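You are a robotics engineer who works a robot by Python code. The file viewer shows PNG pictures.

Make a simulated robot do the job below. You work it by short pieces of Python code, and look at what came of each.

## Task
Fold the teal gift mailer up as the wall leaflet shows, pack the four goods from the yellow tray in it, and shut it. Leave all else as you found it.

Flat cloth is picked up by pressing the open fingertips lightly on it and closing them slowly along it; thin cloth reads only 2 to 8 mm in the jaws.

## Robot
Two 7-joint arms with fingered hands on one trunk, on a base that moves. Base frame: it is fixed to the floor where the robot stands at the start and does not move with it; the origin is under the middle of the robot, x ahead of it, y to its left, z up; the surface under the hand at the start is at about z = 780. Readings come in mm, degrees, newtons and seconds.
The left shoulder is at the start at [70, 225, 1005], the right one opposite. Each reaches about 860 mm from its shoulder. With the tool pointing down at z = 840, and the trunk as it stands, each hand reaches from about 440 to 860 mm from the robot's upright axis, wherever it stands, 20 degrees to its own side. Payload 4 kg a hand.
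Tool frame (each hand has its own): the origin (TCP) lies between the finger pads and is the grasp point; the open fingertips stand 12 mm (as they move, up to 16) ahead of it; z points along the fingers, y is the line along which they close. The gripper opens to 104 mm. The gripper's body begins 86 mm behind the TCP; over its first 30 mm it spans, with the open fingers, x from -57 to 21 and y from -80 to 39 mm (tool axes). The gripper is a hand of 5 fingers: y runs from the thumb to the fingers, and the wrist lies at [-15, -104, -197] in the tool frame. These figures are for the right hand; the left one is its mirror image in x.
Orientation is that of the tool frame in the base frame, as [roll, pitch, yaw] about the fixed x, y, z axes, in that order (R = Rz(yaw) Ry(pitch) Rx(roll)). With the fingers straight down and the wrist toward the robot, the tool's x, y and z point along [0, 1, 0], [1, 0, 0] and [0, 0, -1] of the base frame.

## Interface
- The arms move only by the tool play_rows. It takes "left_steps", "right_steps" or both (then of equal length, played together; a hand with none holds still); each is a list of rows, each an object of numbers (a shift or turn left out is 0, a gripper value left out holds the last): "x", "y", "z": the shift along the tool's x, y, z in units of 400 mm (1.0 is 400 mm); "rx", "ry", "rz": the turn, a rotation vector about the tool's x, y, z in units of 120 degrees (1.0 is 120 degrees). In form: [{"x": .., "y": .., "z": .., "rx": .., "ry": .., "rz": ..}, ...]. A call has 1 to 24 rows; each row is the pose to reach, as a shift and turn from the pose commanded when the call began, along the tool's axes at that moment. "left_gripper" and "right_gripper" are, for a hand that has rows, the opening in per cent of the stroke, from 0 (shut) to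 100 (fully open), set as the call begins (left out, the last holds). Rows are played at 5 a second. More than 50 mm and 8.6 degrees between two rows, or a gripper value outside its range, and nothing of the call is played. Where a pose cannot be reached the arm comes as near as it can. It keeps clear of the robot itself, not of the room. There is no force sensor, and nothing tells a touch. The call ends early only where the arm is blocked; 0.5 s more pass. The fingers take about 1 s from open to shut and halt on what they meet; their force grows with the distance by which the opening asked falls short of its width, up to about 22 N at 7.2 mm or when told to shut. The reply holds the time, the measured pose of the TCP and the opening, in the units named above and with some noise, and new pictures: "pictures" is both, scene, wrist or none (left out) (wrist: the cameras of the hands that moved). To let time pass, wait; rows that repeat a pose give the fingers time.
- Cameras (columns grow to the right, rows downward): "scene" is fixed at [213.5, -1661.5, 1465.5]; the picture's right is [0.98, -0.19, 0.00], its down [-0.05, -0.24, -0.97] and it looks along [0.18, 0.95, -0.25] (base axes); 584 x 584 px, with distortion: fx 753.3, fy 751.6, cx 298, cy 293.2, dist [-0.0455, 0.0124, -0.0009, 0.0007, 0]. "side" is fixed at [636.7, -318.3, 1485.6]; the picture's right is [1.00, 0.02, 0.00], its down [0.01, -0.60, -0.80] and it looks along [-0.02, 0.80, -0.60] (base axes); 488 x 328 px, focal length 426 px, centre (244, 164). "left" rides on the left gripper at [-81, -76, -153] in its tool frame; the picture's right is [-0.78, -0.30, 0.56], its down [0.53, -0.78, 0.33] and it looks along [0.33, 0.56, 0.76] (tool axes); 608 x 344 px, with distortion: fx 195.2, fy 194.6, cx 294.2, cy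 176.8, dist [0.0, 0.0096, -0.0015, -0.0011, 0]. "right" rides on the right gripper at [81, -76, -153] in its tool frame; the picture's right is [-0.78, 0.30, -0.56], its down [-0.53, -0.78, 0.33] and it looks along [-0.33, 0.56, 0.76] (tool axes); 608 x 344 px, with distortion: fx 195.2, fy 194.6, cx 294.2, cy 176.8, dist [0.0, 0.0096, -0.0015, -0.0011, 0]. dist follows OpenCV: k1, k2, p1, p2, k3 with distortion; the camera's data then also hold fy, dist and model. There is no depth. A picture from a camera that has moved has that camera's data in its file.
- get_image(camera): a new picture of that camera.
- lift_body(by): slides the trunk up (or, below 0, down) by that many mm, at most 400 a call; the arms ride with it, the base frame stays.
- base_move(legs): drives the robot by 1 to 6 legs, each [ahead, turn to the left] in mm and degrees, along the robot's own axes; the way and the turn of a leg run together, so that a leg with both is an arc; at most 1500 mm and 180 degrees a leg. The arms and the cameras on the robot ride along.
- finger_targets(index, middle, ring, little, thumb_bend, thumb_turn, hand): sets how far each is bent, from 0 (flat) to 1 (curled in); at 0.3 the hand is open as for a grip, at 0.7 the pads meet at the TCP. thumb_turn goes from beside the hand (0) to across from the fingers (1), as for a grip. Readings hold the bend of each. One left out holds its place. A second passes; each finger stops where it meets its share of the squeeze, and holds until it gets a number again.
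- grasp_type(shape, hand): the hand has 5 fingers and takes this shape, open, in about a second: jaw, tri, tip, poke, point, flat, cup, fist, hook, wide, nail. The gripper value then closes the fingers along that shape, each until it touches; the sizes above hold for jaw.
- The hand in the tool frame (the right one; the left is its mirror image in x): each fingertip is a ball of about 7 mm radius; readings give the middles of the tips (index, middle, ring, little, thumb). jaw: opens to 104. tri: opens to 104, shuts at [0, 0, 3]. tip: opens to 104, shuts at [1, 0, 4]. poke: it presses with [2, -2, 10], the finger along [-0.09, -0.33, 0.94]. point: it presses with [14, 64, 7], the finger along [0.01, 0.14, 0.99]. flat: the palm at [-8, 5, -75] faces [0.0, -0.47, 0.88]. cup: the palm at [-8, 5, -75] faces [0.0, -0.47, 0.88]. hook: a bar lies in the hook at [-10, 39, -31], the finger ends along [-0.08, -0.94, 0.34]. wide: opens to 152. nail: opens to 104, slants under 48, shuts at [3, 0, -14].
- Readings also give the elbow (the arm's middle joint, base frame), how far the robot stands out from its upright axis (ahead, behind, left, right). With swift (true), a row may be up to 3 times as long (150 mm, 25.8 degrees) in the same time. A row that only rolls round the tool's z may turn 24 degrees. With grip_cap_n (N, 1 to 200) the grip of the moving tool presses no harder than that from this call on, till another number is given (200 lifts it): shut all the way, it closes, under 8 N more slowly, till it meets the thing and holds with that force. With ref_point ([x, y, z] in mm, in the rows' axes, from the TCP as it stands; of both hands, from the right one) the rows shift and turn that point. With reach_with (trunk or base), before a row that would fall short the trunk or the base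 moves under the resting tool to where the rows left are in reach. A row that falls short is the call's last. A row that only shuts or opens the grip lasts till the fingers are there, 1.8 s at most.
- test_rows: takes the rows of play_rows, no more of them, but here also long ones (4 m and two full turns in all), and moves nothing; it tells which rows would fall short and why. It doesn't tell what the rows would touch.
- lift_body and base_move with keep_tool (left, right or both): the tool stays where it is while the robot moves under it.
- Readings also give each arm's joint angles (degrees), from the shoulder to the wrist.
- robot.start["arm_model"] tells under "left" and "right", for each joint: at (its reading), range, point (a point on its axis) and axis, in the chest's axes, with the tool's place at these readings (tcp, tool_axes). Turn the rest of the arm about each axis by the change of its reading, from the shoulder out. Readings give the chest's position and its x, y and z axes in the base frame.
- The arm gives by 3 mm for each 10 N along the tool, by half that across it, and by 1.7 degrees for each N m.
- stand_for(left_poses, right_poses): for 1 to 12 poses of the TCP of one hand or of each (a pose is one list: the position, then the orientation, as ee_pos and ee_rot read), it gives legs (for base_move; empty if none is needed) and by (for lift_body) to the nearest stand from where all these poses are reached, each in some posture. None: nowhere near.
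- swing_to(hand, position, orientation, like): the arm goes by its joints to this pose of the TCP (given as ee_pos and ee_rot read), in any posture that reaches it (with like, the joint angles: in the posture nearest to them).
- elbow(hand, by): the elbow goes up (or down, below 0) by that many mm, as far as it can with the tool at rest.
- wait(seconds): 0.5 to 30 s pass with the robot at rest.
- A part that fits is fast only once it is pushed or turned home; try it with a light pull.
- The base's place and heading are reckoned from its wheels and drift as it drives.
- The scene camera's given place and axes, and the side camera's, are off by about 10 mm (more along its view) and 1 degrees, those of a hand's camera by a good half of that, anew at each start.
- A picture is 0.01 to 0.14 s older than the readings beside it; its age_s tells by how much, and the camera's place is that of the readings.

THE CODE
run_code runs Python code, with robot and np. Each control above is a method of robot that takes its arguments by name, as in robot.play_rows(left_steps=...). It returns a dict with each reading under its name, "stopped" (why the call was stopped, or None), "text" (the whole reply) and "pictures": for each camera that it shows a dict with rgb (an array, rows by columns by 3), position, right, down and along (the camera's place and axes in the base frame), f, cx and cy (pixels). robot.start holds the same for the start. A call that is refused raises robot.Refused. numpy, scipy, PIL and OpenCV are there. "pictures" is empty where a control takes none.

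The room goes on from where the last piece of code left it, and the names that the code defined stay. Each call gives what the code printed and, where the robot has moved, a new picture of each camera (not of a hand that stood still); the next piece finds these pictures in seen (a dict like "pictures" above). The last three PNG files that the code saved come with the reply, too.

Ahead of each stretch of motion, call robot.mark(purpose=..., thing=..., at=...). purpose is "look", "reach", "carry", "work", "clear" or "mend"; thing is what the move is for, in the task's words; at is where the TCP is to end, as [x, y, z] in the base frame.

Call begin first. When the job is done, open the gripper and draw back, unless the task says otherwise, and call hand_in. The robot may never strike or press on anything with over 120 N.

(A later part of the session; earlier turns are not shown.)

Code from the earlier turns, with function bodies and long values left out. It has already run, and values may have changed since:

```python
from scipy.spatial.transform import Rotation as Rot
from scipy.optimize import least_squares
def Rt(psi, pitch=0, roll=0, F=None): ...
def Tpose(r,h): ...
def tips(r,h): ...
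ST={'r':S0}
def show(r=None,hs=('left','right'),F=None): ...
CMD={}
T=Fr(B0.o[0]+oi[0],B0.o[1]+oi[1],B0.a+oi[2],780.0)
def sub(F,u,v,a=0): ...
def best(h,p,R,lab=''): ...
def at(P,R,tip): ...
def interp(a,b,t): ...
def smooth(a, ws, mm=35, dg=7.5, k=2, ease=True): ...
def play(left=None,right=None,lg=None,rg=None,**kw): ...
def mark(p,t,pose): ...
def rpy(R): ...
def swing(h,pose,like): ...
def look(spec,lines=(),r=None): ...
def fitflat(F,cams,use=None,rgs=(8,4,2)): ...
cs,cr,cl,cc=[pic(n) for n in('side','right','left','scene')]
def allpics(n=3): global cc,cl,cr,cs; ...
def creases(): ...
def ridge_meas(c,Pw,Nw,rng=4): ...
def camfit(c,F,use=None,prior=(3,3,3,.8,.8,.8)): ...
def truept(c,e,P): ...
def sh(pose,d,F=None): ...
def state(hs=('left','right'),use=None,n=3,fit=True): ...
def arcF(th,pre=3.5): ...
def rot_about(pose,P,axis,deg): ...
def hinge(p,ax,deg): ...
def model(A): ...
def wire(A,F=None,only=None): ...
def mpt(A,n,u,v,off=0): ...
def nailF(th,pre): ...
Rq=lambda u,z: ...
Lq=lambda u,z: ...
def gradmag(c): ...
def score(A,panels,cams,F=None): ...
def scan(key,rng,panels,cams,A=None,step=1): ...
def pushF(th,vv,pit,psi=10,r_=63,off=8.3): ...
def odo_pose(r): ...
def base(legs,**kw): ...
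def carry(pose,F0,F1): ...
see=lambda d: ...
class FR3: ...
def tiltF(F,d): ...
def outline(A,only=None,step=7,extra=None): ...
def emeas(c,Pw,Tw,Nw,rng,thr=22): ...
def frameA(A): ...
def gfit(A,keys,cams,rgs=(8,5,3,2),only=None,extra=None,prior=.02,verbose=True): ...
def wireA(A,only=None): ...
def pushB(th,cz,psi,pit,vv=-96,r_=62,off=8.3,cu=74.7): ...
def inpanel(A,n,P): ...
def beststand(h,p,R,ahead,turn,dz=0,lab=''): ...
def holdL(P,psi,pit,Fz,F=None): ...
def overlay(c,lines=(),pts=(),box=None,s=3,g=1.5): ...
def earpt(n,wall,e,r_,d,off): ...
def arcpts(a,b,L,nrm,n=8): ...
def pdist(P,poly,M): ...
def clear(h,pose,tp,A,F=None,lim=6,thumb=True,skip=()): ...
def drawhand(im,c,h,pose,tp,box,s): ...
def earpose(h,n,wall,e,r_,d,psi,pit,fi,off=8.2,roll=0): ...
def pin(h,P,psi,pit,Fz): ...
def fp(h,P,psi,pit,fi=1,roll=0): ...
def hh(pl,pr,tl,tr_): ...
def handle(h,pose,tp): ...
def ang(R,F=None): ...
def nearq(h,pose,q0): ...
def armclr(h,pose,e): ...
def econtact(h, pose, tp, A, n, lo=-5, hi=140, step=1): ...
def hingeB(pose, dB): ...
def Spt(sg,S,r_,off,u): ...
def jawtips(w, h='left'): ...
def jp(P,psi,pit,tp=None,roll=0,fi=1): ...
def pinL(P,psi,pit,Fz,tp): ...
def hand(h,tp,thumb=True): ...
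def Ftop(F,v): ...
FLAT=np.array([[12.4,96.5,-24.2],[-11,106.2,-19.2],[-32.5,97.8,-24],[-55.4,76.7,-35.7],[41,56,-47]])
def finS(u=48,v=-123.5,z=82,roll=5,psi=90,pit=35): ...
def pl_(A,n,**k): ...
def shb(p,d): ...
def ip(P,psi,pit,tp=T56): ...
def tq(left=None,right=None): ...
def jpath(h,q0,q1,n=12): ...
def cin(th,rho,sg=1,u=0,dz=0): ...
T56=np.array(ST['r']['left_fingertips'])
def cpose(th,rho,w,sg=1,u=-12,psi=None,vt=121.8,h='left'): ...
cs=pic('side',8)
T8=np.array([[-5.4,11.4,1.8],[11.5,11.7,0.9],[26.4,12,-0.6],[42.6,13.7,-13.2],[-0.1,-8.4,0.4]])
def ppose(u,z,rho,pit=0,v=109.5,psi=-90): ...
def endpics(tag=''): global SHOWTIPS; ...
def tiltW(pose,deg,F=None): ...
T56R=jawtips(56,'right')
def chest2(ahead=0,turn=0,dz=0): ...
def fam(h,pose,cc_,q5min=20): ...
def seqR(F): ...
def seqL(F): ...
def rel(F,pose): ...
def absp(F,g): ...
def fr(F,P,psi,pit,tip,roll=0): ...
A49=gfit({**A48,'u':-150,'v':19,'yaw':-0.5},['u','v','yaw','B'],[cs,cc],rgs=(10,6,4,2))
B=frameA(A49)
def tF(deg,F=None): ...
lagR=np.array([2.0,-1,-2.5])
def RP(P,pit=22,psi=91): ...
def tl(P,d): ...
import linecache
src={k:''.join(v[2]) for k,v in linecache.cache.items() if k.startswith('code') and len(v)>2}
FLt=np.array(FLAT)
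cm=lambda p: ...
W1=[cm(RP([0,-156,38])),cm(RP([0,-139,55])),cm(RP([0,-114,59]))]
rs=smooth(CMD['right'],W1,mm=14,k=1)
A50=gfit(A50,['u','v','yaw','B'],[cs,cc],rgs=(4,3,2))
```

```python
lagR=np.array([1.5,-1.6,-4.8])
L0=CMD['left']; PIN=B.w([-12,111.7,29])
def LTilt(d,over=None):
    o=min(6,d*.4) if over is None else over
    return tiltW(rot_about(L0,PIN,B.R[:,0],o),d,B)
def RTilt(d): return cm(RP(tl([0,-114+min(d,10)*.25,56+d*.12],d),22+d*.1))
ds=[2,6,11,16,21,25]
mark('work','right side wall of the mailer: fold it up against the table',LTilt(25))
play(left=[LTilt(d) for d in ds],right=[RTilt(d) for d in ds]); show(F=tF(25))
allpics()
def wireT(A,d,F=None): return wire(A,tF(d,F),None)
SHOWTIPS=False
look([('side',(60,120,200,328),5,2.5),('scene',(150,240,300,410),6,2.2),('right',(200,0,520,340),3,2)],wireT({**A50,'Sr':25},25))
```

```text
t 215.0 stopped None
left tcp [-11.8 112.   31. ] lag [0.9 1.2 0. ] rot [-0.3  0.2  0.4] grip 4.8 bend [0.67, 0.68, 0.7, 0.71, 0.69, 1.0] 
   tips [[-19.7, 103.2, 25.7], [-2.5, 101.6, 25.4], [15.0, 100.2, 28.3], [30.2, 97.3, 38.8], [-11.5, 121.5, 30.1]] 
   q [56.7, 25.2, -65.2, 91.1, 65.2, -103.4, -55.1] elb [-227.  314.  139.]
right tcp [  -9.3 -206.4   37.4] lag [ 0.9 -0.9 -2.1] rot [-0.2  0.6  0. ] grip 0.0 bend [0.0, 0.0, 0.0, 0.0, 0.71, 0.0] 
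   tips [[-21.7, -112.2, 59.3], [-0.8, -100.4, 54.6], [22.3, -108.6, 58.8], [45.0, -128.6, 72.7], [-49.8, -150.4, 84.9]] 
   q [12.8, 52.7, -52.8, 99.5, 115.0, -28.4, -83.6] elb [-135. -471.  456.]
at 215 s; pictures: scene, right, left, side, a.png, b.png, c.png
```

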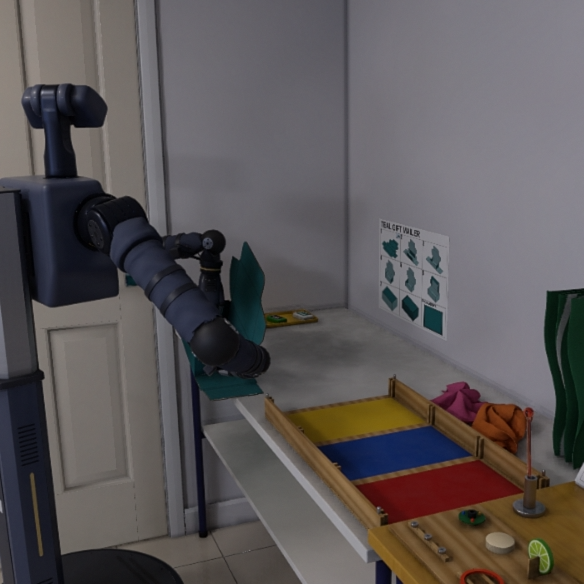

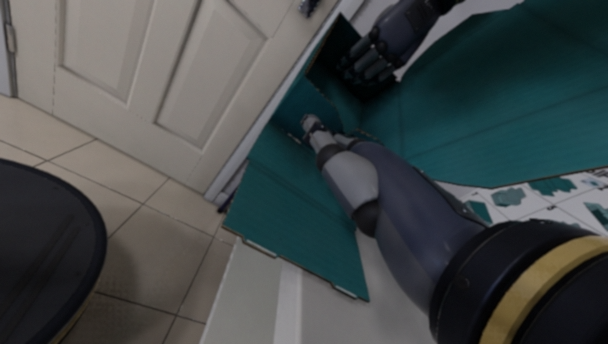

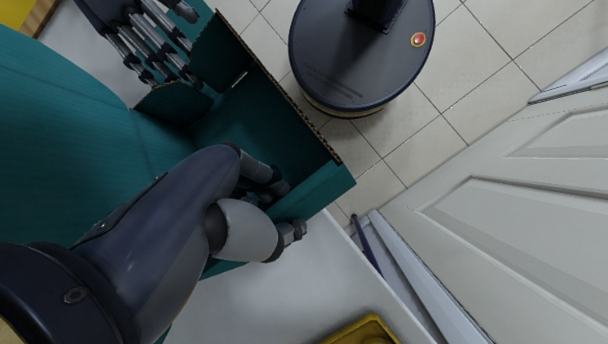

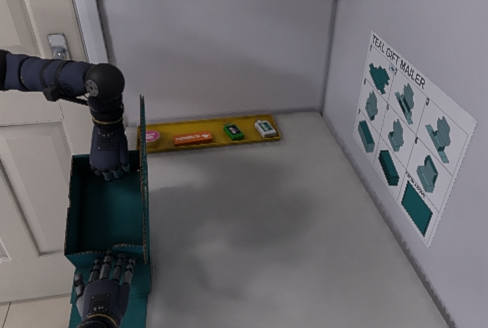

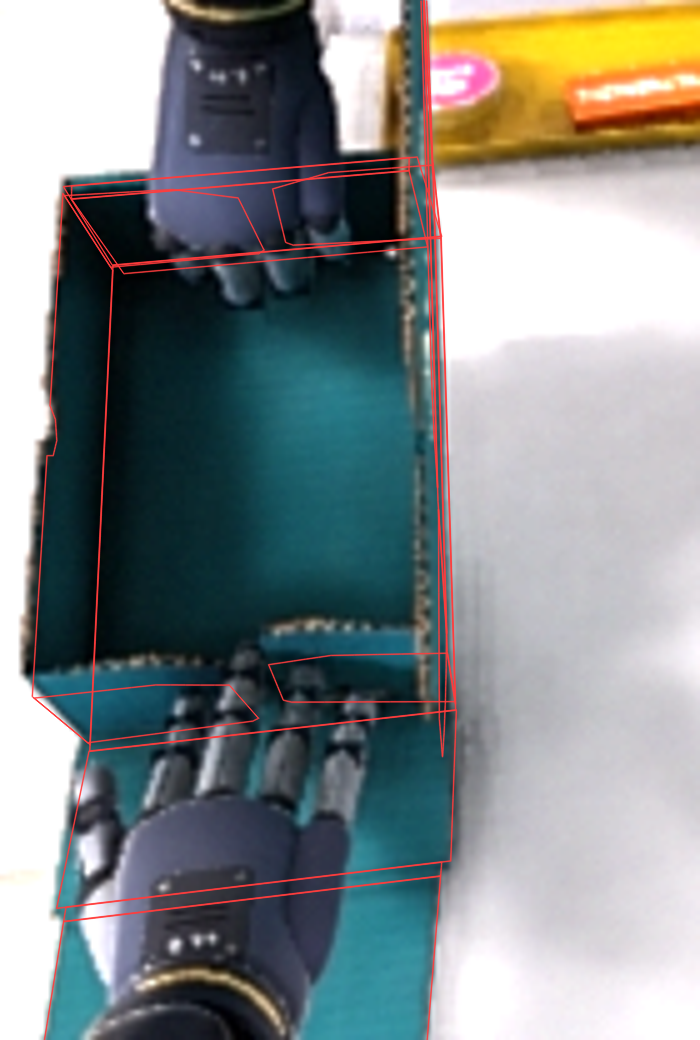

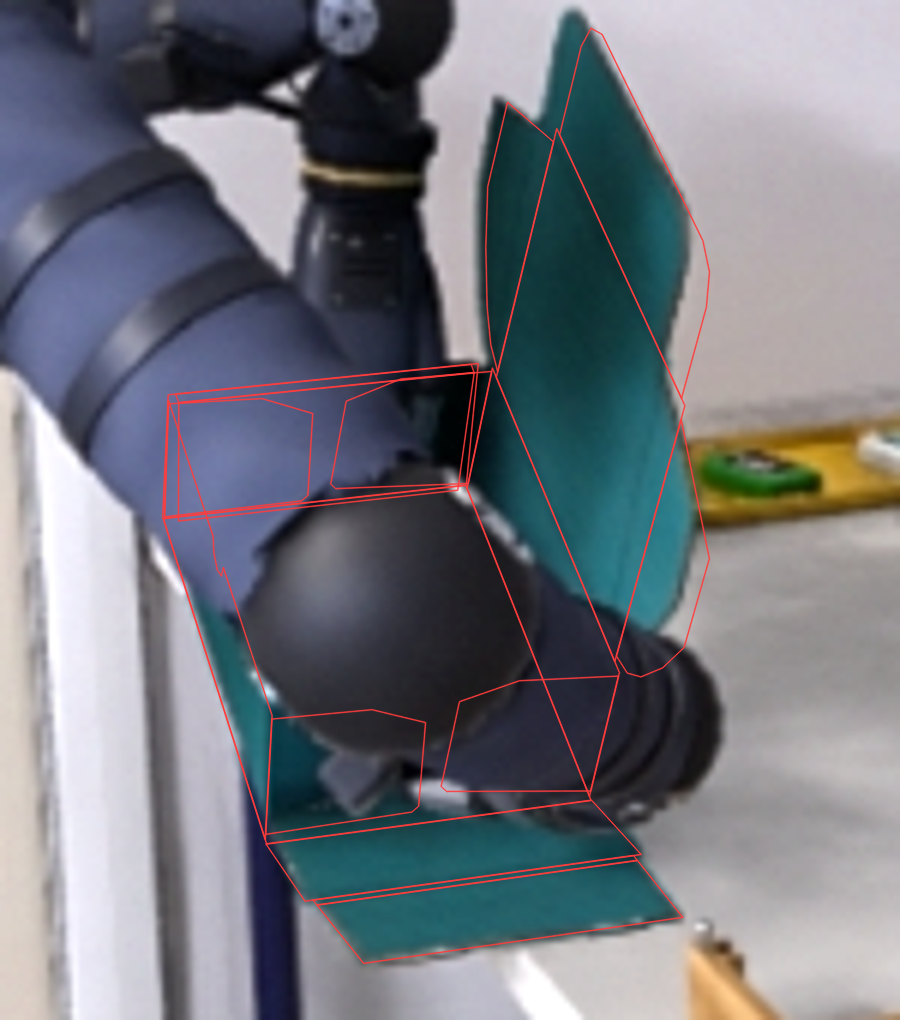

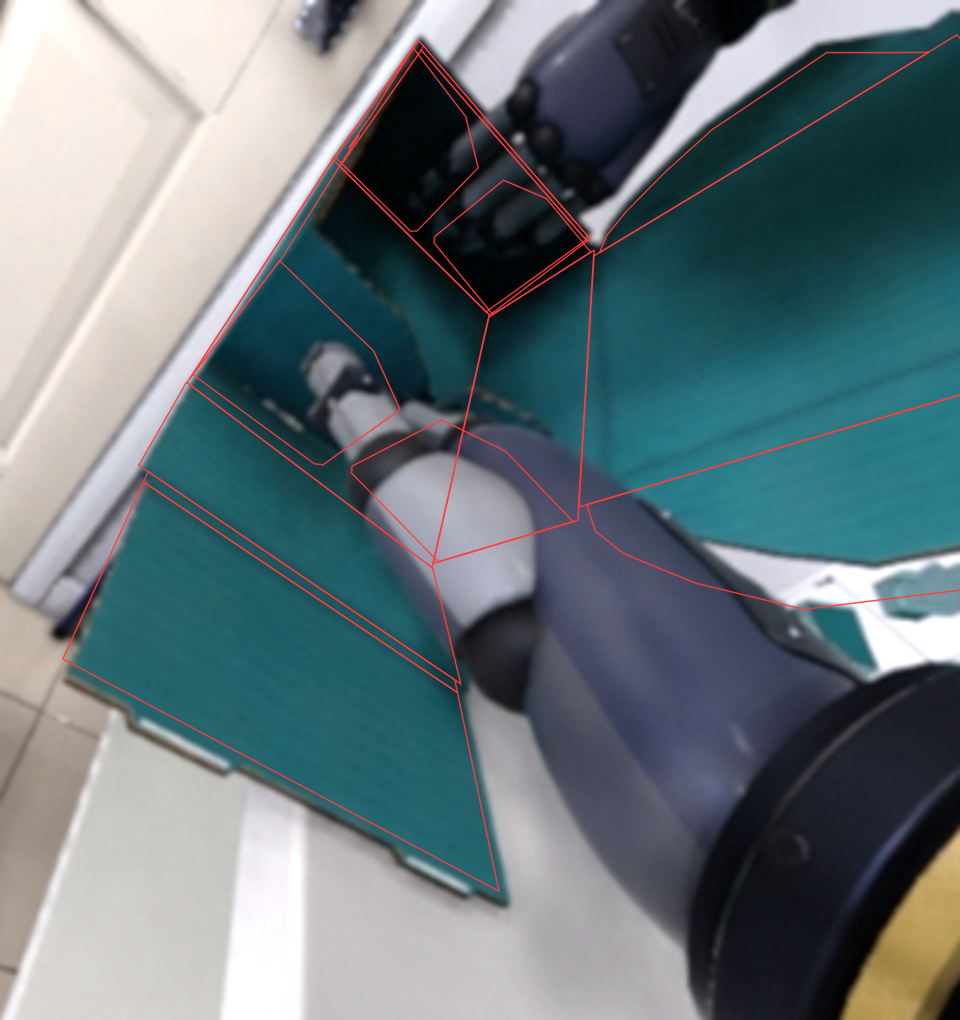

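```python
def Aof(F,A):
    # parameters of frameA for a full frame F
    def f(x):
        G=frameA(dict(u=x[0],v=x[1],z=x[2],yaw=x[3],roll=x[4],tilt=x[5])); return np.r_[G.o-F.o,np.degrees(Rot.from_matrix(G.R@F.R.T).as_rotvec())*3]
    o=least_squares(f,[*T.l(F.o),0,0,0]); return {**A,**dict(zip(['u','v','z','yaw','roll','tilt'],map(float,o.x)))}
Ft=tF(25); Q=Rot.from_rotvec(np.radians(-4)*B.R[:,0]).as_matrix(); c=Ft.w([-12,111.7,29]); Fg=FR3(Q@Ft.R,Q@(Ft.o-c)+c)
A51=Aof(Fg,{**A50,'Sr':15,'efr':95,'ebr':100})
A51=gfit(A51,['u','v','z','yaw','roll','tilt','B','Sr'],[cs,cc,cr],rgs=(8,5,3,2))
F1=frameA(A51); print('crease',T.l(F1.w([[-75,-113,0],[75,-113,0]])).round(1),'panel end',T.l(F1.w(model(A51)['Ir'][0])).round(1))
print('pinch in box',F1.l(tips(ST['r'],'left')).round(1),ang(Tpose(ST['r'],'left')[1],F1)); print('right',F1.l(tips(ST['r'],'right')).round(1))
look([('side',(60,120,200,328),5,2.5),('left',(100,0,420,300),3.2,2.2),('right',(200,0,520,340),3,2)],wireA(A51))
```

```text
u=-148.5±0.3 v=7.0±0.4 z=55.2±0.6 yaw=-0.9±0.1 roll=22.6±0.1 tilt=-0.3±0.3 B=86.4±0.3 Sr=18.0±0.2 n [81, 95, 47] med 0.41
crease [[-225.4  -96.1   12.2]
 [ -75.5  -98.6   11.3]] panel end [[-2.231e+02 -1.788e+02  6.500e+00]
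 [-2.219e+02 -2.516e+02  6.000e-01]
 [-8.430e+01 -2.538e+02 -2.000e-01]
 [-8.050e+01 -1.811e+02  5.600e+00]]
pinch in box [[-19.7 100.6  22.5]
 [ -2.4  99.   22.2]
 [ 15.   97.4  25.1]
 [ 30.1  94.   35.7]
 [-11.5 118.7  27.6]] [-97.1 -12.9  -4.7]
right [[ -22.3 -116.    46.9]
 [  -1.3 -104.1   42.9]
 [  21.8 -112.5   46.9]
 [  44.3 -133.1   60.1]
 [ -50.6 -155.2   70.6]]
at 215 s; pictures: a.png, b.png, c.png
```

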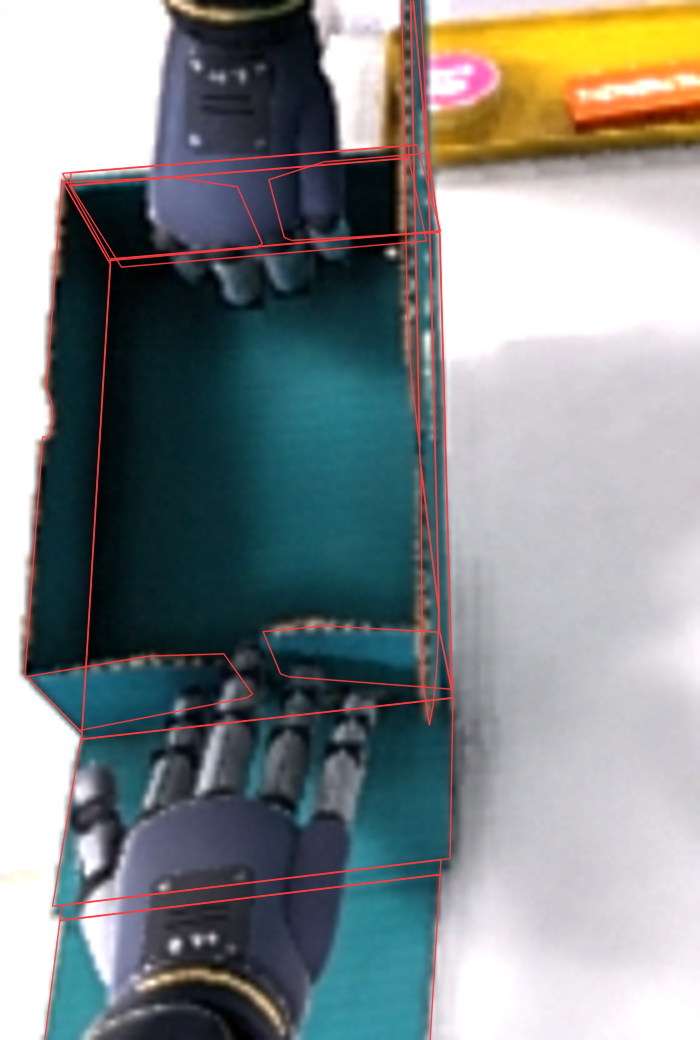

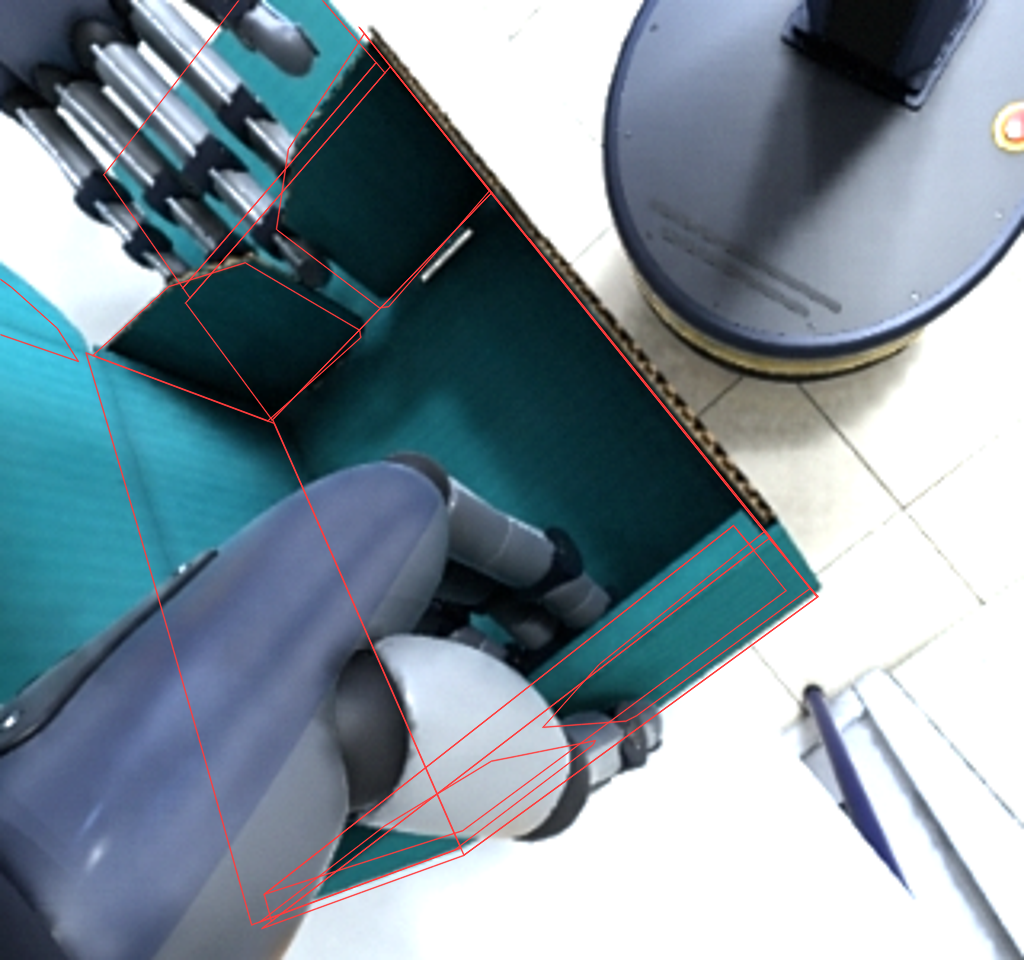

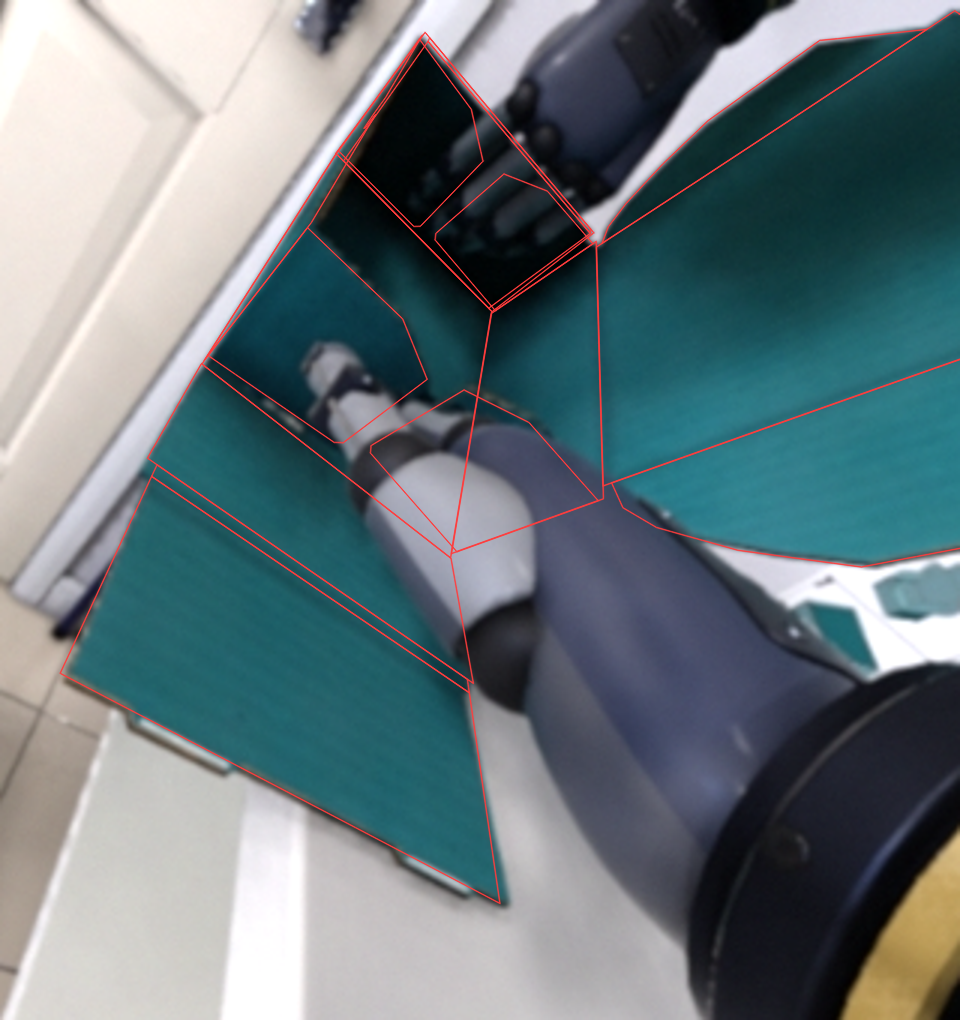

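```python
lagR=np.array([1.0,-1.2,-2.8])
def predF(d,lagd=3):
    Ft=tF(d); Q=Rot.from_rotvec(np.radians(-lagd)*B.R[:,0]).as_matrix(); c=Ft.w([-12,111.7,29]); return FR3(Q@Ft.R,Q@(Ft.o-c)+c+Ft.R@[0,1.5,1.5])
print(predF(25,2.4).l(F1.w([[0,-113,0],[0,113,0]])).round(1))
ds=[27,32,37,42,46]; ov=lambda d:np.interp(d,[25,46,62],[6,11,13]); 
Ls=[LTilt(d,ov(d)) for d in ds]
Rs=[cm(RP(B.l(predF(d,2.6).w([0,-114.5,np.interp(d,[25,40],[48,58])])),22+d*.1)) for d in ds]
for d,p in zip(ds,Rs):
    F=predF(d,2.6); pa=sh(p,lagR); print(d,F.l(FLt@pa[1].T+pa[0]).round(0).tolist(),clear('right',pa,FLt,{**A51,'Sr':d-7},F=F,lim=16))
print(tq(left=Ls,right=Rs))
mark('work','right side wall of the mailer: fold it up against the table',Ls[-1])
play(left=Ls,right=Rs); allpics()
A52=Aof(predF(46,2.6),{**A51,'Sr':39})
A52=gfit(A52,['u','v','z','yaw','roll','tilt','B','Sr'],[cs,cc,cr],rgs=(8,5,3,2))
F1=frameA(A52); print('crease',T.l(F1.w([[-75,-113,0],[75,-113,0]])).round(1),'panel end',T.l(F1.w(model(A52)['Ir'][0])).round(1).tolist())
print(ang(Tpose(ST['r'],'left')[1],F1)); show(F=F1)
look([('side',(50,100,200,328),4.5,2.5),('left',(100,0,420,300),3.2,2.2),('right',(200,0,520,340),3,2)],wireA(A52))
```

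```text
[[   0.2 -111.7    1.3]
 [  -0.3  114.3    1.2]]
27 [[-22.0, -116.0, 50.0], [1.0, -105.0, 44.0], [22.0, -113.0, 49.0], [46.0, -134.0, 60.0], [-50.0, -157.0, 72.0]] ['efr:m8 -1', 'ebr:m8 3']
32 [[-22.0, -115.0, 53.0], [1.0, -106.0, 47.0], [22.0, -114.0, 52.0], [46.0, -133.0, 65.0], [-50.0, -155.0, 79.0]] ['efr:m8 -1', 'ebr:m8 3']
37 [[-22.0, -115.0, 56.0], [1.0, -106.0, 50.0], [22.0, -114.0, 56.0], [46.0, -132.0, 70.0], [-50.0, -152.0, 85.0]] ['efr:m8 -1', 'ebr:m8 4']
42 [[-22.0, -115.0, 58.0], [1.0, -107.0, 51.0], [22.0, -114.0, 58.0], [46.0, -131.0, 73.0], [-50.0, -150.0, 90.0]] ['efr:m8 -0', 'ebr:m8 4']
46 [[-22.0, -115.0, 59.0], [1.0, -107.0, 51.0], [22.0, -114.0, 57.0], [46.0, -130.0, 74.0], [-50.0, -148.0, 92.0]] ['efr:m8 -0', 'ebr:m8 4']
every row is in reach
u=-150.1±0.4 v=-16.4±0.5 z=82.7±1.0 yaw=-1.1±0.1 roll=43.1±0.3 tilt=-0.1±0.2 B=85.6±0.2 Sr=41.3±0.3 n [72, 76, 29] med 0.27
crease [[-226.9  -97.4    5.7]
 [ -76.9 -100.4    5.4]] panel end [[-224.8, -180.6, 3.9], [-223.8, -253.6, 1.6], [-86.2, -256.4, 1.3], [-82.3, -183.5, 3.6]]
[-97.2 -18.7  -5.7]
t 216.9 stopped None
left tcp [-11.3 106.8  37. ] lag [ 0.4 -1.9  2.1] rot [0.1 0.  0.4] grip 6.3 bend [0.67, 0.68, 0.7, 0.71, 0.69, 1.0] 
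   tips [[-19.2, 98.8, 30.4], [-1.9, 97.4, 29.9], [15.0, 96.5, 33.1], [30.7, 91.1, 42.7], [-11.0, 116.3, 37.4]] 
   q [76.4, 9.5, -91.2, 89.2, 70.3, -111.8, -32.3] elb [-142.  346.   93.]
right tcp [  -8.2 -214.    66.4] lag [ 0.4 -1.5 -1.6] rot [-0.2  0.6 -0.1] grip 96.2 bend [0.0, 0.0, 0.01, 0.0, 0.71, 0.0] 
   tips [[-21.4, -113.0, 66.6], [1.5, -107.7, 54.8], [21.9, -117.0, 57.4], [46.0, -129.4, 79.0], [-48.8, -147.2, 96.7]] 
   q [6.8, 52.8, -46.5, 96.8, 122.6, -32.7, -94.3] elb [-157. -319.  535.]
at 217 s; pictures: scene, right, left, side, a.png, b.png, c.png
```

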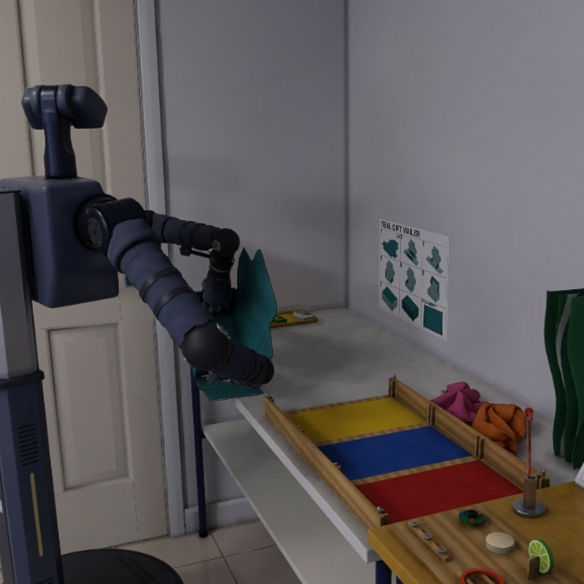

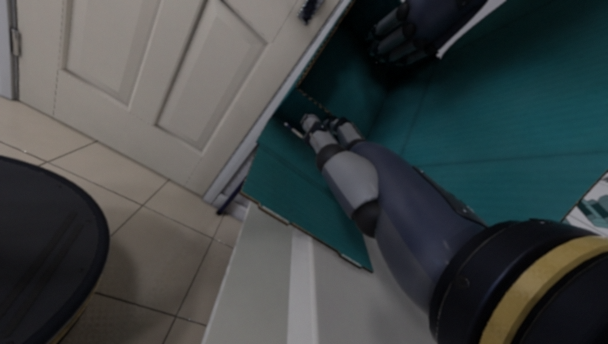

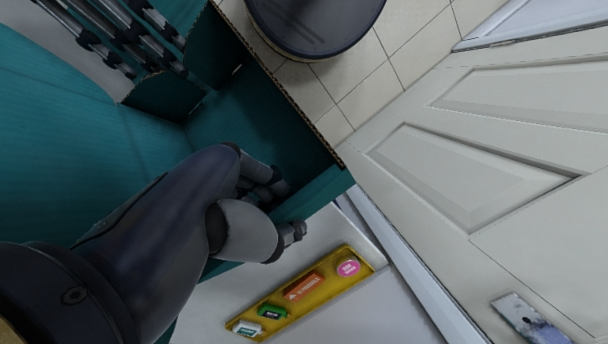

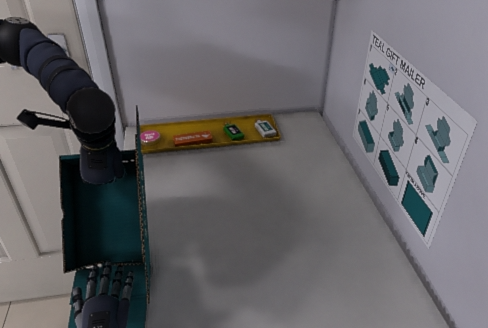

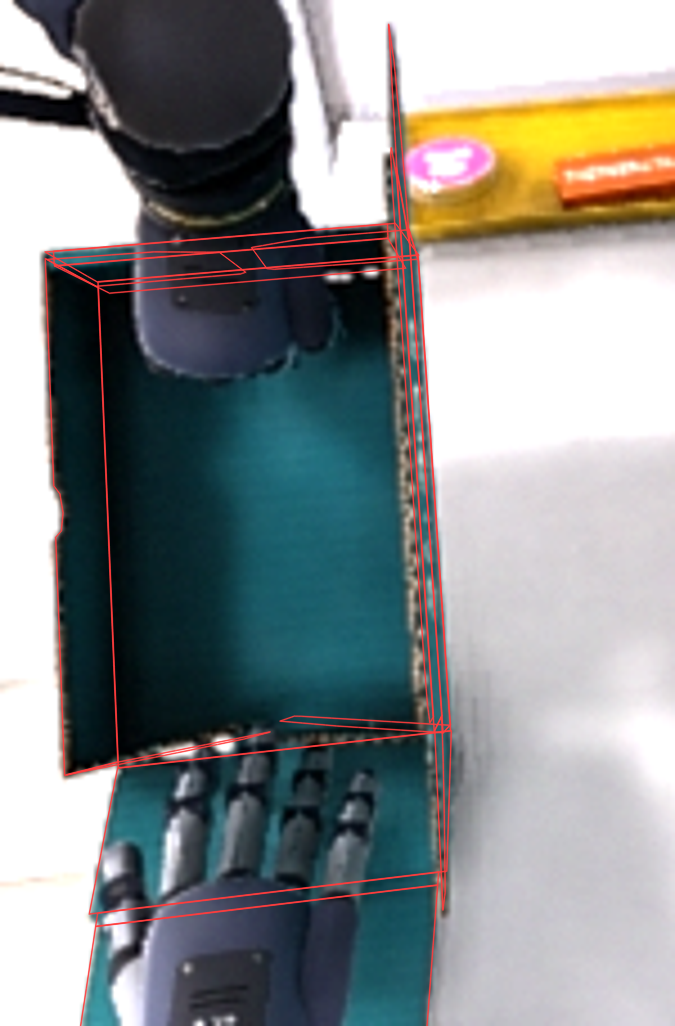

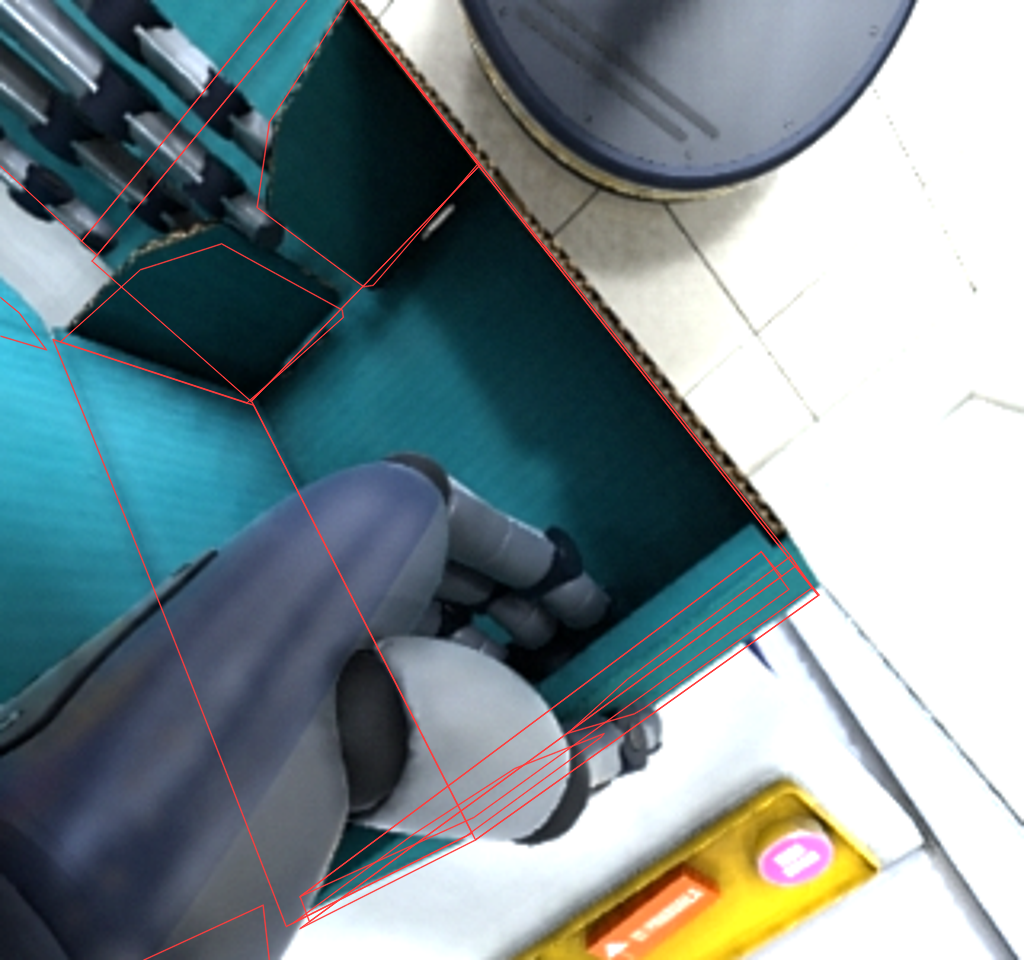

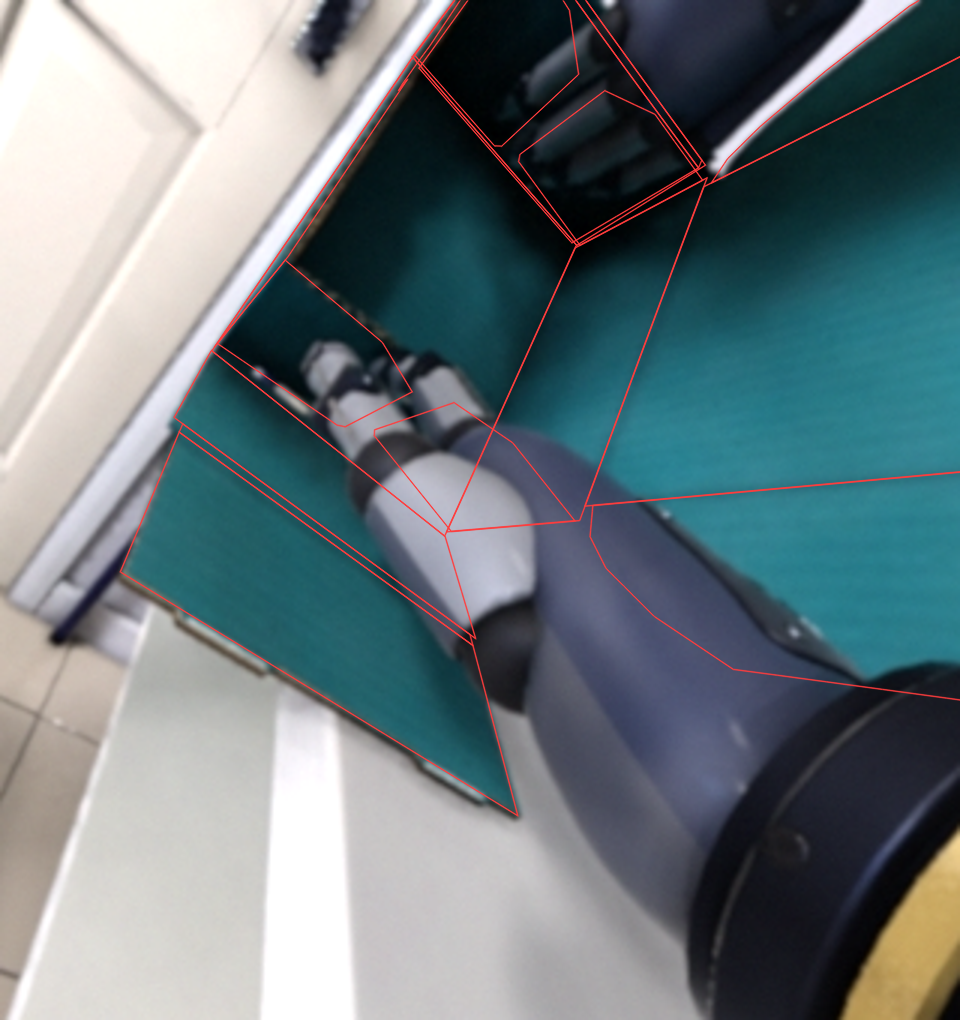

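```python
ks=sorted([int(k[4:]) for k in src if k[4:].isdigit()])
for k in ks:
    s=src['code%d'%k]
    if 140<=k<=148 and ('X3=' in s or 'X2=' in s): print('#### ',k); print('\n'.join(l for l in s.split('\n') if not l.startswith('look') and not l.startswith('save'))[:1300])
print(T56,T56R,T8)
Bsave=B
def ipr(P,psi,pit,tp,F=None): return fr(F or B,P,psi,pit,tp[0])
def pposeR(u,z,rho,pit=0,v=109.5,psi=90,F=None):
    F=F or B; p=at(F.w([u,-v,z]),Rt(psi,pit,F=F),np.array([0,1.5,0.])); return rot_about(p,F.w([u,-v,z]),F.R[:,1],rho)
T56R=T56*[-1,1,1]
def rollset(F):
    return [ipr([-30,-215,72],50,54,T56R,F),ipr([-28,-165,108],55,50,T56R,F),ipr([-18,-125,114],65,50,T56R,F),ipr([-11,-97,114],76,50,T56R,F),
      ipr(cin(165,43,-1,-17),84,39,T56R,F),ipr(cin(202,45,-1,-17),89,28,T56R,F),pposeR(-12,33,0,0,F=F),pposeR(-22,26,17,-2,107,88,F),pposeR(-22.5,13,26.5,-2,107,88,F)]
for du,dv,yw in((0,0,0),(70,0,0),(70,-20,0),(140,0,0)):
    F=sub(T,-148+du,19+dv,yw); print('--',du,dv,yw)
    for p in rollset(F): best('right',p[0],p[1])
    p=absp(F,rel(frameA(A52),Tpose(ST['r'],'left'))); best('left',p[0],p[1])
```

```text
####  141
A33.update(L=-1.5,F=91,efl=84,ebl=80); B=frameA(A33)
T56=jawtips(56); TPL=np.array(ST['r']['left_fingertips']); PRact=Tpose(ST['r'],'right'); TPR=np.array(ST['r']['right_fingertips'])
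X1=[jp(*a,tp=TP) for a in(((15,44,40),-16,-24),((-8,66,100),-22,-14),((-62,140,128),-34,8))]
E1=smooth(CMD['left'],X1,30,8,k=1)
X2=[jp(*a,tp=T56) for a in(((-120,208,105),-35,34),((-108,228,58),-33,50),((-52,224,55),-32,54))]
E2=smooth(X1[-1],X2,30,8,k=1)
q=np.array(ST['r']['left_joint angles'])
for S_,tp in((E1,TP),(E2,T56)):
  for p in S_:
    o=nearq('left',p,q)
    if o is None: print('none'); continue
    m,q,e=o
    print(round(m),q.round().astype(int),T.l(e).round(),armclr('left',p,e),B.l(p[0]+p[1]@tp[1]).round(),clear('left',p,tp,A33,lim=8),clear('left',p,TP,A33,lim=8),round(hh(p,PRact,tp,TPR)))

####  143
B=frameA(A34)
####  144
####  145
mark('reach','left side wall of the mailer',CMD['left'])
r=keep(robot.elbow(hand='left',by=-140)); show()
X2=[ip(*a) for a in(((-126,184,95),-36,24),((-122,212,56),-33,46),((-92,218,44),-32,57),((-56,214,47),-32,58))]
E2=smooth(CMD['left'],X2,30,8,k=1); E3=smooth(X2[-1],X3,17,6,k=1)
print(tq(left=E2+E3))

[[ -6.3  34.3   4.3]
 [ 10.7  35.2   4.6]
 [ 26.3  36.1  -0.6]
 [ 43.2  38.8 -12. ]
 [ -0.5 -35.6   3.6]] [[  6.          34.73333333   3.46666667]
 [-11.          35.26666667   3.46666667]
 [-27.          35.26666667   0.        ]
 [-42.53333333  37.26666667 -12.53333333]
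 [ -0.         -35.26666667   3.        ]] [[ -5.4  11.4   1.8]
 [ 11.5  11.7   0.9]
 [ 26.4  12.   -0.6]
 [ 42.6  13.7 -13.2]
 [ -0.1  -8.4   0.4]]
-- 0 0 0
 right 16 mg 35 q [  27   58 -105  109  -97  -64  137] elb [-272. -617.  293.] wrist [-319. -397.   78.]
 right 15 mg 25 q [  37   58 -108  119  -85  -54  127] elb [-245. -607.  309.] wrist [-298. -357.  131.]
 right 16 mg 29 q [  45   55 -107  115  -89  -43  136] elb [-222. -590.  314.] wrist [-249. -335.  137.]
 right 16 mg 36 q [ -8  31 -26 108 115 -26 -93] elb [-403. -548.  177.] wrist [-197. -319.  137.]
 right 15 mg 36 q [ 22  46 -61 108 114 -12 -76] elb [-272. -570.  243.] wrist [-168. -286.  170.]
 right 15 mg 39 q [ 48  47 -90 105  98  -7 -47] elb [-194. -544.  304.] wrist [-147. -261.  184.]
 right 16 mg 38 q [  65   38 -102  106   58  -34    6] elb [-145. -486.  343.] wrist [-145. -196.  230.]
 right 16 mg 49 q [ 56  35 -89  95  86 -43 -15] elb [-160. -478.  307.] wrist [-100. -187.  214.]
 right 16 mg 56 q [ 55  33 -89  85 103 -47 -27] elb [-160. -463.  299.] wrist [ -71. -187.  187.]
 left 13 mg 46 q [  73   34 -101   80  100  -66  -72] elb [-376.  286.  377.] wrist [-121.  157.  255.]
-- 70 0 0
 right 15 mg 35 q [ -26   12    2  103  124  -33 -115] elb [-532. -492.  165.] wrist [-249. -397.   78.]
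 right 15 mg 32 q [  45   58 -107  112  -85  -48  137] elb [-226. -600.  325.] wrist [-228. -357.  131.]
 right 16 mg 38 q [ -7  33 -24 106 122 -18 -97] elb [-396. -554.  182.] wrist [-179. -335.  137.]
 right 14 mg 47 q [  0  24 -18  97 109 -38 -88] elb [-376. -504.  161.] wrist [-127. -319.  137.]
 right 14 mg 48 q [ 16  35 -39  96 105 -32 -72] elb [-293. -526.  201.] wrist [ -98. -286.  170.]
 right 15 mg 52 q [ 35  41 -63  92 106 -27 -63] elb [-222. -527.  255.] wrist [ -77. -261.  184.]
 right 17 mg 51 q [ 59  37 -89  93  75 -39 -19] elb [-154. -483.  321.] wrist [ -75. -196.  230.]
 right 16 mg 55 q [ 60  32 -88  80 100 -47 -31] elb [-148. -456.  319.] wrist [ -30. -187.  214.]
 right 16 mg 50 q [ 53  27 -77  68 105 -59 -38] elb [-162. -434.  285.] wrist [  -1. -187.  187.]
 left 18 mg 44 q [ 73  22 -99  57 104 -71 -82] elb [-329.  234.  368.] wrist [-51. 157. 255.]
-- 70 -20 0
 right 16 mg 36 q [ -27   13    4  103  126  -36 -115] elb [-534. -500.  169.] wrist [-249. -417.   78.]
 right 16 mg 32 q [ -22   28  -10  112  121  -18 -101] elb [-476. -558.  184.] wrist [-228. -377.  131.]
 right 14 mg 38 q [  -9   34  -21  106  126  -20 -100] elb [-403. -566.  188.] wrist [-179. -355.  137.]
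 right 15 mg 46 q [ -2  26 -16  98 112 -40 -89] elb [-381. -516.  165.] wrist [-127. -339.  137.]
 right 13 mg 47 q [ 14  37 -37  97 108 -34 -75] elb [-300. -540.  205.] wrist [ -98. -306.  170.]
 right 15 mg 50 q [ 34  43 -62  94 109 -28 -67] elb [-228. -542.  260.] wrist [ -77. -281.  184.]
 right 16 mg 49 q [ 59  40 -89  95  76 -38 -20] elb [-158. -500.  326.] wrist [ -75. -216.  230.]
 right 17 mg 58 q [ 60  35 -89  82 101 -46 -32] elb [-150. -473.  323.] wrist [ -30. -207.  214.]
 right 16 mg 53 q [ 53  30 -78  70 105 -58 -39] elb [-164. -452.  288.] wrist [  -1. -207.  187.]
 left 18 mg 44 q [ 72  21 -98  59 103 -70 -79] elb [-326.  229.  366.] wrist [-51. 137. 255.]
-- 140 0 0
 right 15 mg 37 q [ -15   14    2   95  121  -34 -109] elb [-469. -483.  149.] wrist [-179. -397.   78.]
 right 15 mg 42 q [ -8  27 -14 102 115 -19 -92] elb [-412. -533.  168.] wrist [-158. -357.  131.]
 right 17 mg 49 q [  2  26 -17  94 112 -29 -88] elb [-366. -509.  165.] wrist [-109. -335.  137.]
 right 15 mg 47 q [ 12  24 -20  83 115 -42 -91] elb [-319. -484.  171.] wrist [ -57. -319.  137.]
 right 18 mg 50 q [ 22  27 -31  81 105 -44 -77] elb [-269. -481.  195.] wrist [ -28. -286.  170.]
 right 18 mg 54 q [ 37  33 -54  77 110 -40 -73] elb [-212. -488.  244.] wrist [  -7. -261.  184.]
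 right 17 mg 55 q [ 63  32 -89  77  92 -40 -37] elb [-142. -456.  332.] wrist [  -5. -196.  230.]
 right 19 mg 48 q [ 64  25 -89  61 113 -53 -46] elb [-137. -417.  328.] wrist [  40. -187.  214.]
 right 24 mg 41 q [ 59  18 -78  43 114 -66 -53] elb [-148. -377.  302.] wrist [  69. -187.  187.]
 left unreachable
at 217 s; pictures: none, as the robot has not moved
```

```python
r0=CMD['right']
WT=ipr([-62,-305,78],52,52,T56R)
RW=[sh(r0,[0,-28,0]),sh(rot_about(r0,r0[0],B.R[:,2],-6),[-6,-62,22]),interp(sh(r0,[-10,-75,50]),WT,.5),WT]
rs=smooth(r0,RW,mm=24,dg=7,k=1); n=len(rs)
ds=np.interp(np.arange(n),[1,3,n-3],[46,48,59.5]); Ls=[LTilt(d,np.interp(d,[46,59],[11,12])) for d in ds]
q=np.array(ST['r']['right_joint angles'])
for p,l,d in zip(rs,Ls,ds):
    F=predF(d,2.6); pa=sh(p,lagR); o=nearq('right',p,q); q=o[1]
    print(round(d),B.l(FLt[1]@pa[1].T+pa[0]).round(0),'wrist',T.l(p[0]+p[1]@[-15,-104,-197]).round(),q.round().astype(int),clear('right',pa,FLt,{**A52,'Sr':d-5,'efr':87,'ebr':84},F=F,lim=14),round(hh(l,p,T8,FLt)))
print(clear('right',WT,jawtips(152,'right'),{**A52,'Sr':54},F=predF(59),lim=40))
print(tq(left=Ls,right=rs))
```

```text
46 [   1. -164.   50.] wrist [-149. -412.  117.] [   9   57  -51   98  130  -30 -100] ['efr:m8 -0', 'ebr:r8 -2'] 149
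46 [   2. -187.   55.] wrist [-156. -434.  122.] [   4   59  -46   99  133  -30 -102] ['ebr:m8 13'] 162
47 [   3. -207.   67.] wrist [-171. -454.  133.] [  -4   62  -40  103  136  -28 -104] [] 170
48 [  -1. -226.   86.] wrist [-198. -473.  138.] [ -15   64  -31  107  147  -25 -115] [] 173
51 [  -7. -241.  106.] wrist [-228. -486.  136.] [ -30   57  -14  110  144  -28 -117] [] 166
54 [ -14. -256.  122.] wrist [-258. -496.  131.] [ -39   48   -4  112  142  -31 -119] [] 162
57 [ -19. -268.  132.] wrist [-287. -498.  122.] [ -44   39    2  112  141  -34 -121] [] 159
60 [ -23. -279.  138.] wrist [-314. -495.  110.] [ -47   30    6  112  140  -37 -124] [] 155
60 [ -28. -291.  144.] wrist [-341. -490.   99.] [ -48   21    9  112  140  -40 -127] [] 162
60 [ -32. -297.  146.] wrist [-354. -487.   93.] [ -50   20    8  112  146  -40 -133] [] 166
[]
every row is in reach
at 217 s; pictures: scene, side
```

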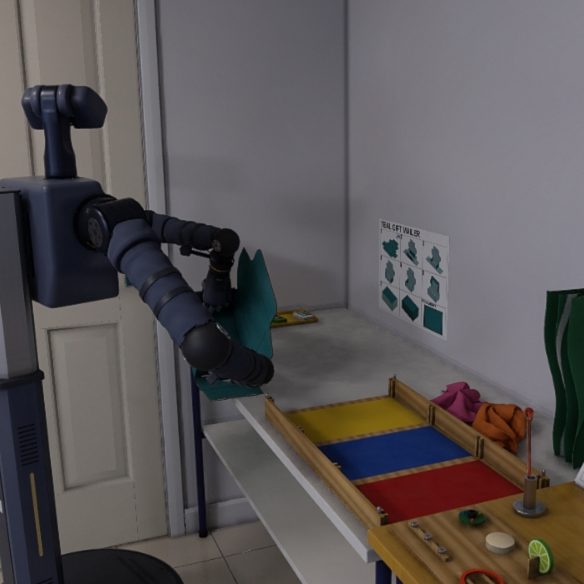

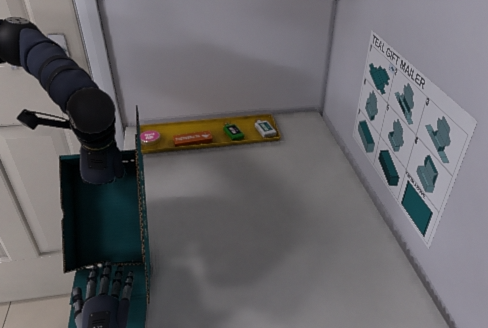

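```python
WT=ipr([-15,-298,86],56,51,T56R)
RW=[sh(r0,[0,-28,0]),sh(rot_about(r0,r0[0],B.R[:,2],-6),[-3,-56,20]),WT]
rs=smooth(r0,RW,mm=24,dg=7,k=1); n=len(rs)
ds=np.interp(np.arange(n),[1,2.5,n-2],[46,48,59.5]); Ls=[LTilt(d,np.interp(d,[46,59],[11,12])) for d in ds]
ok=True
for p,l,d in zip(rs,Ls,ds):
    F=predF(d,2.6); pa=sh(p,lagR)
    print(round(d),B.l(FLt[1]@pa[1].T+pa[0]).round(0),'wrist',T.l(p[0]+p[1]@[-15,-104,-197]).round(),clear('right',pa,FLt,{**A52,'Sr':d-5,'efr':87,'ebr':84},F=F,lim=14))
print(clear('right',WT,jawtips(152,'right'),{**A52,'Sr':54},F=predF(59),lim=40))
t=tq(left=Ls,right=rs); print(t)
if 'every row' in t:
    mark('work','right side wall of the mailer: fold it up against the table',Ls[-1])
    play(left=Ls,right=rs); allpics()
    A53=Aof(predF(59.5,2.6),{**A52,'Sr':55,'efr':87,'ebr':85})
    A53=gfit(A53,['u','v','z','yaw','roll','tilt','B','Sr'],[cs,cc,cr],rgs=(8,5,3,2))
    F1=frameA(A53); print('crease',T.l(F1.w([[-75,-113,0],[75,-113,0]])).round(1),'panel end',T.l(F1.w(model(A53)['Ir'][0])).round(1).tolist())
    print(ang(Tpose(ST['r'],'left')[1],F1)); show(F=F1)
    look([('side',(40,100,200,328),4.5,2.5),('left',(100,0,420,300),3.2,2.2),('right',(150,0,520,340),2.8,2)],wireA(A53))
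```

```text
46 [   1. -164.   50.] wrist [-149. -412.  117.] ['efr:m8 -0', 'ebr:r8 -2']
46 [   3. -187.   56.] wrist [-156. -434.  123.] ['ebr:m8 13']
47 [   7. -208.   70.] wrist [-174. -455.  133.] []
49 [  11. -223.   87.] wrist [-196. -469.  132.] []
52 [  13. -236.  103.] wrist [-218. -479.  127.] []
54 [  15. -250.  118.] wrist [-240. -486.  122.] []
57 [  16. -264.  133.] wrist [-262. -489.  115.] []
60 [  16. -279.  147.] wrist [-282. -490.  109.] []
60 [  15. -287.  154.] wrist [-292. -490.  105.] []
[]
every row is in reach
u=-151.6±0.3 v=-35.8±0.4 z=101.1±0.4 yaw=-1.4±0.2 roll=59.9±0.1 tilt=0.2±0.2 B=85.7±0.3 Sr=60.1±0.2 n [87, 91, 94] med 0.45
crease [[-227.6  -90.5    3.1]
 [ -77.7  -94.2    3.5]] panel end [[-226.0, -174.0, 3.9], [-225.3, -247.0, 4.2], [-87.8, -250.4, 4.6], [-83.5, -177.5, 4.3]]
[-97.7 -16.1  -5.9]
t 219.4 stopped None
left tcp [-10.4 107.5  28.6] lag [-0.2  0.3 -0.2] rot [-0.   0.2  0.1] grip 6.4 bend [0.67, 0.68, 0.7, 0.71, 0.69, 1.0] 
   tips [[-18.5, 99.4, 22.5], [-1.2, 97.7, 21.9], [15.7, 96.9, 25.0], [31.5, 91.8, 34.6], [-10.1, 117.0, 28.7]] 
   q [84.7, -5.5, -104.3, 80.2, 78.5, -115.0, -25.0] elb [-103.  349.   53.]
right tcp [ -18.8 -170.1  210.5] lag [ 1.9 -2.4 -1.3] rot [-0.1  0.6 -0.3] grip 96.2 bend [0.0, 0.0, 0.01, 0.0, 0.71, 0.0] 
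   tips [[-4.5, -71.5, 220.3], [19.8, -71.0, 225.7], [32.8, -86.8, 237.1], [38.6, -106.0, 263.9], [-52.5, -95.7, 229.3]] 
   q [-41.0, 26.9, 6.8, 109.1, 141.4, -37.6, -121.7] elb [-387. -165.  548.]
at 219 s; pictures: scene, right, left, side, a.png, b.png, c.png
```

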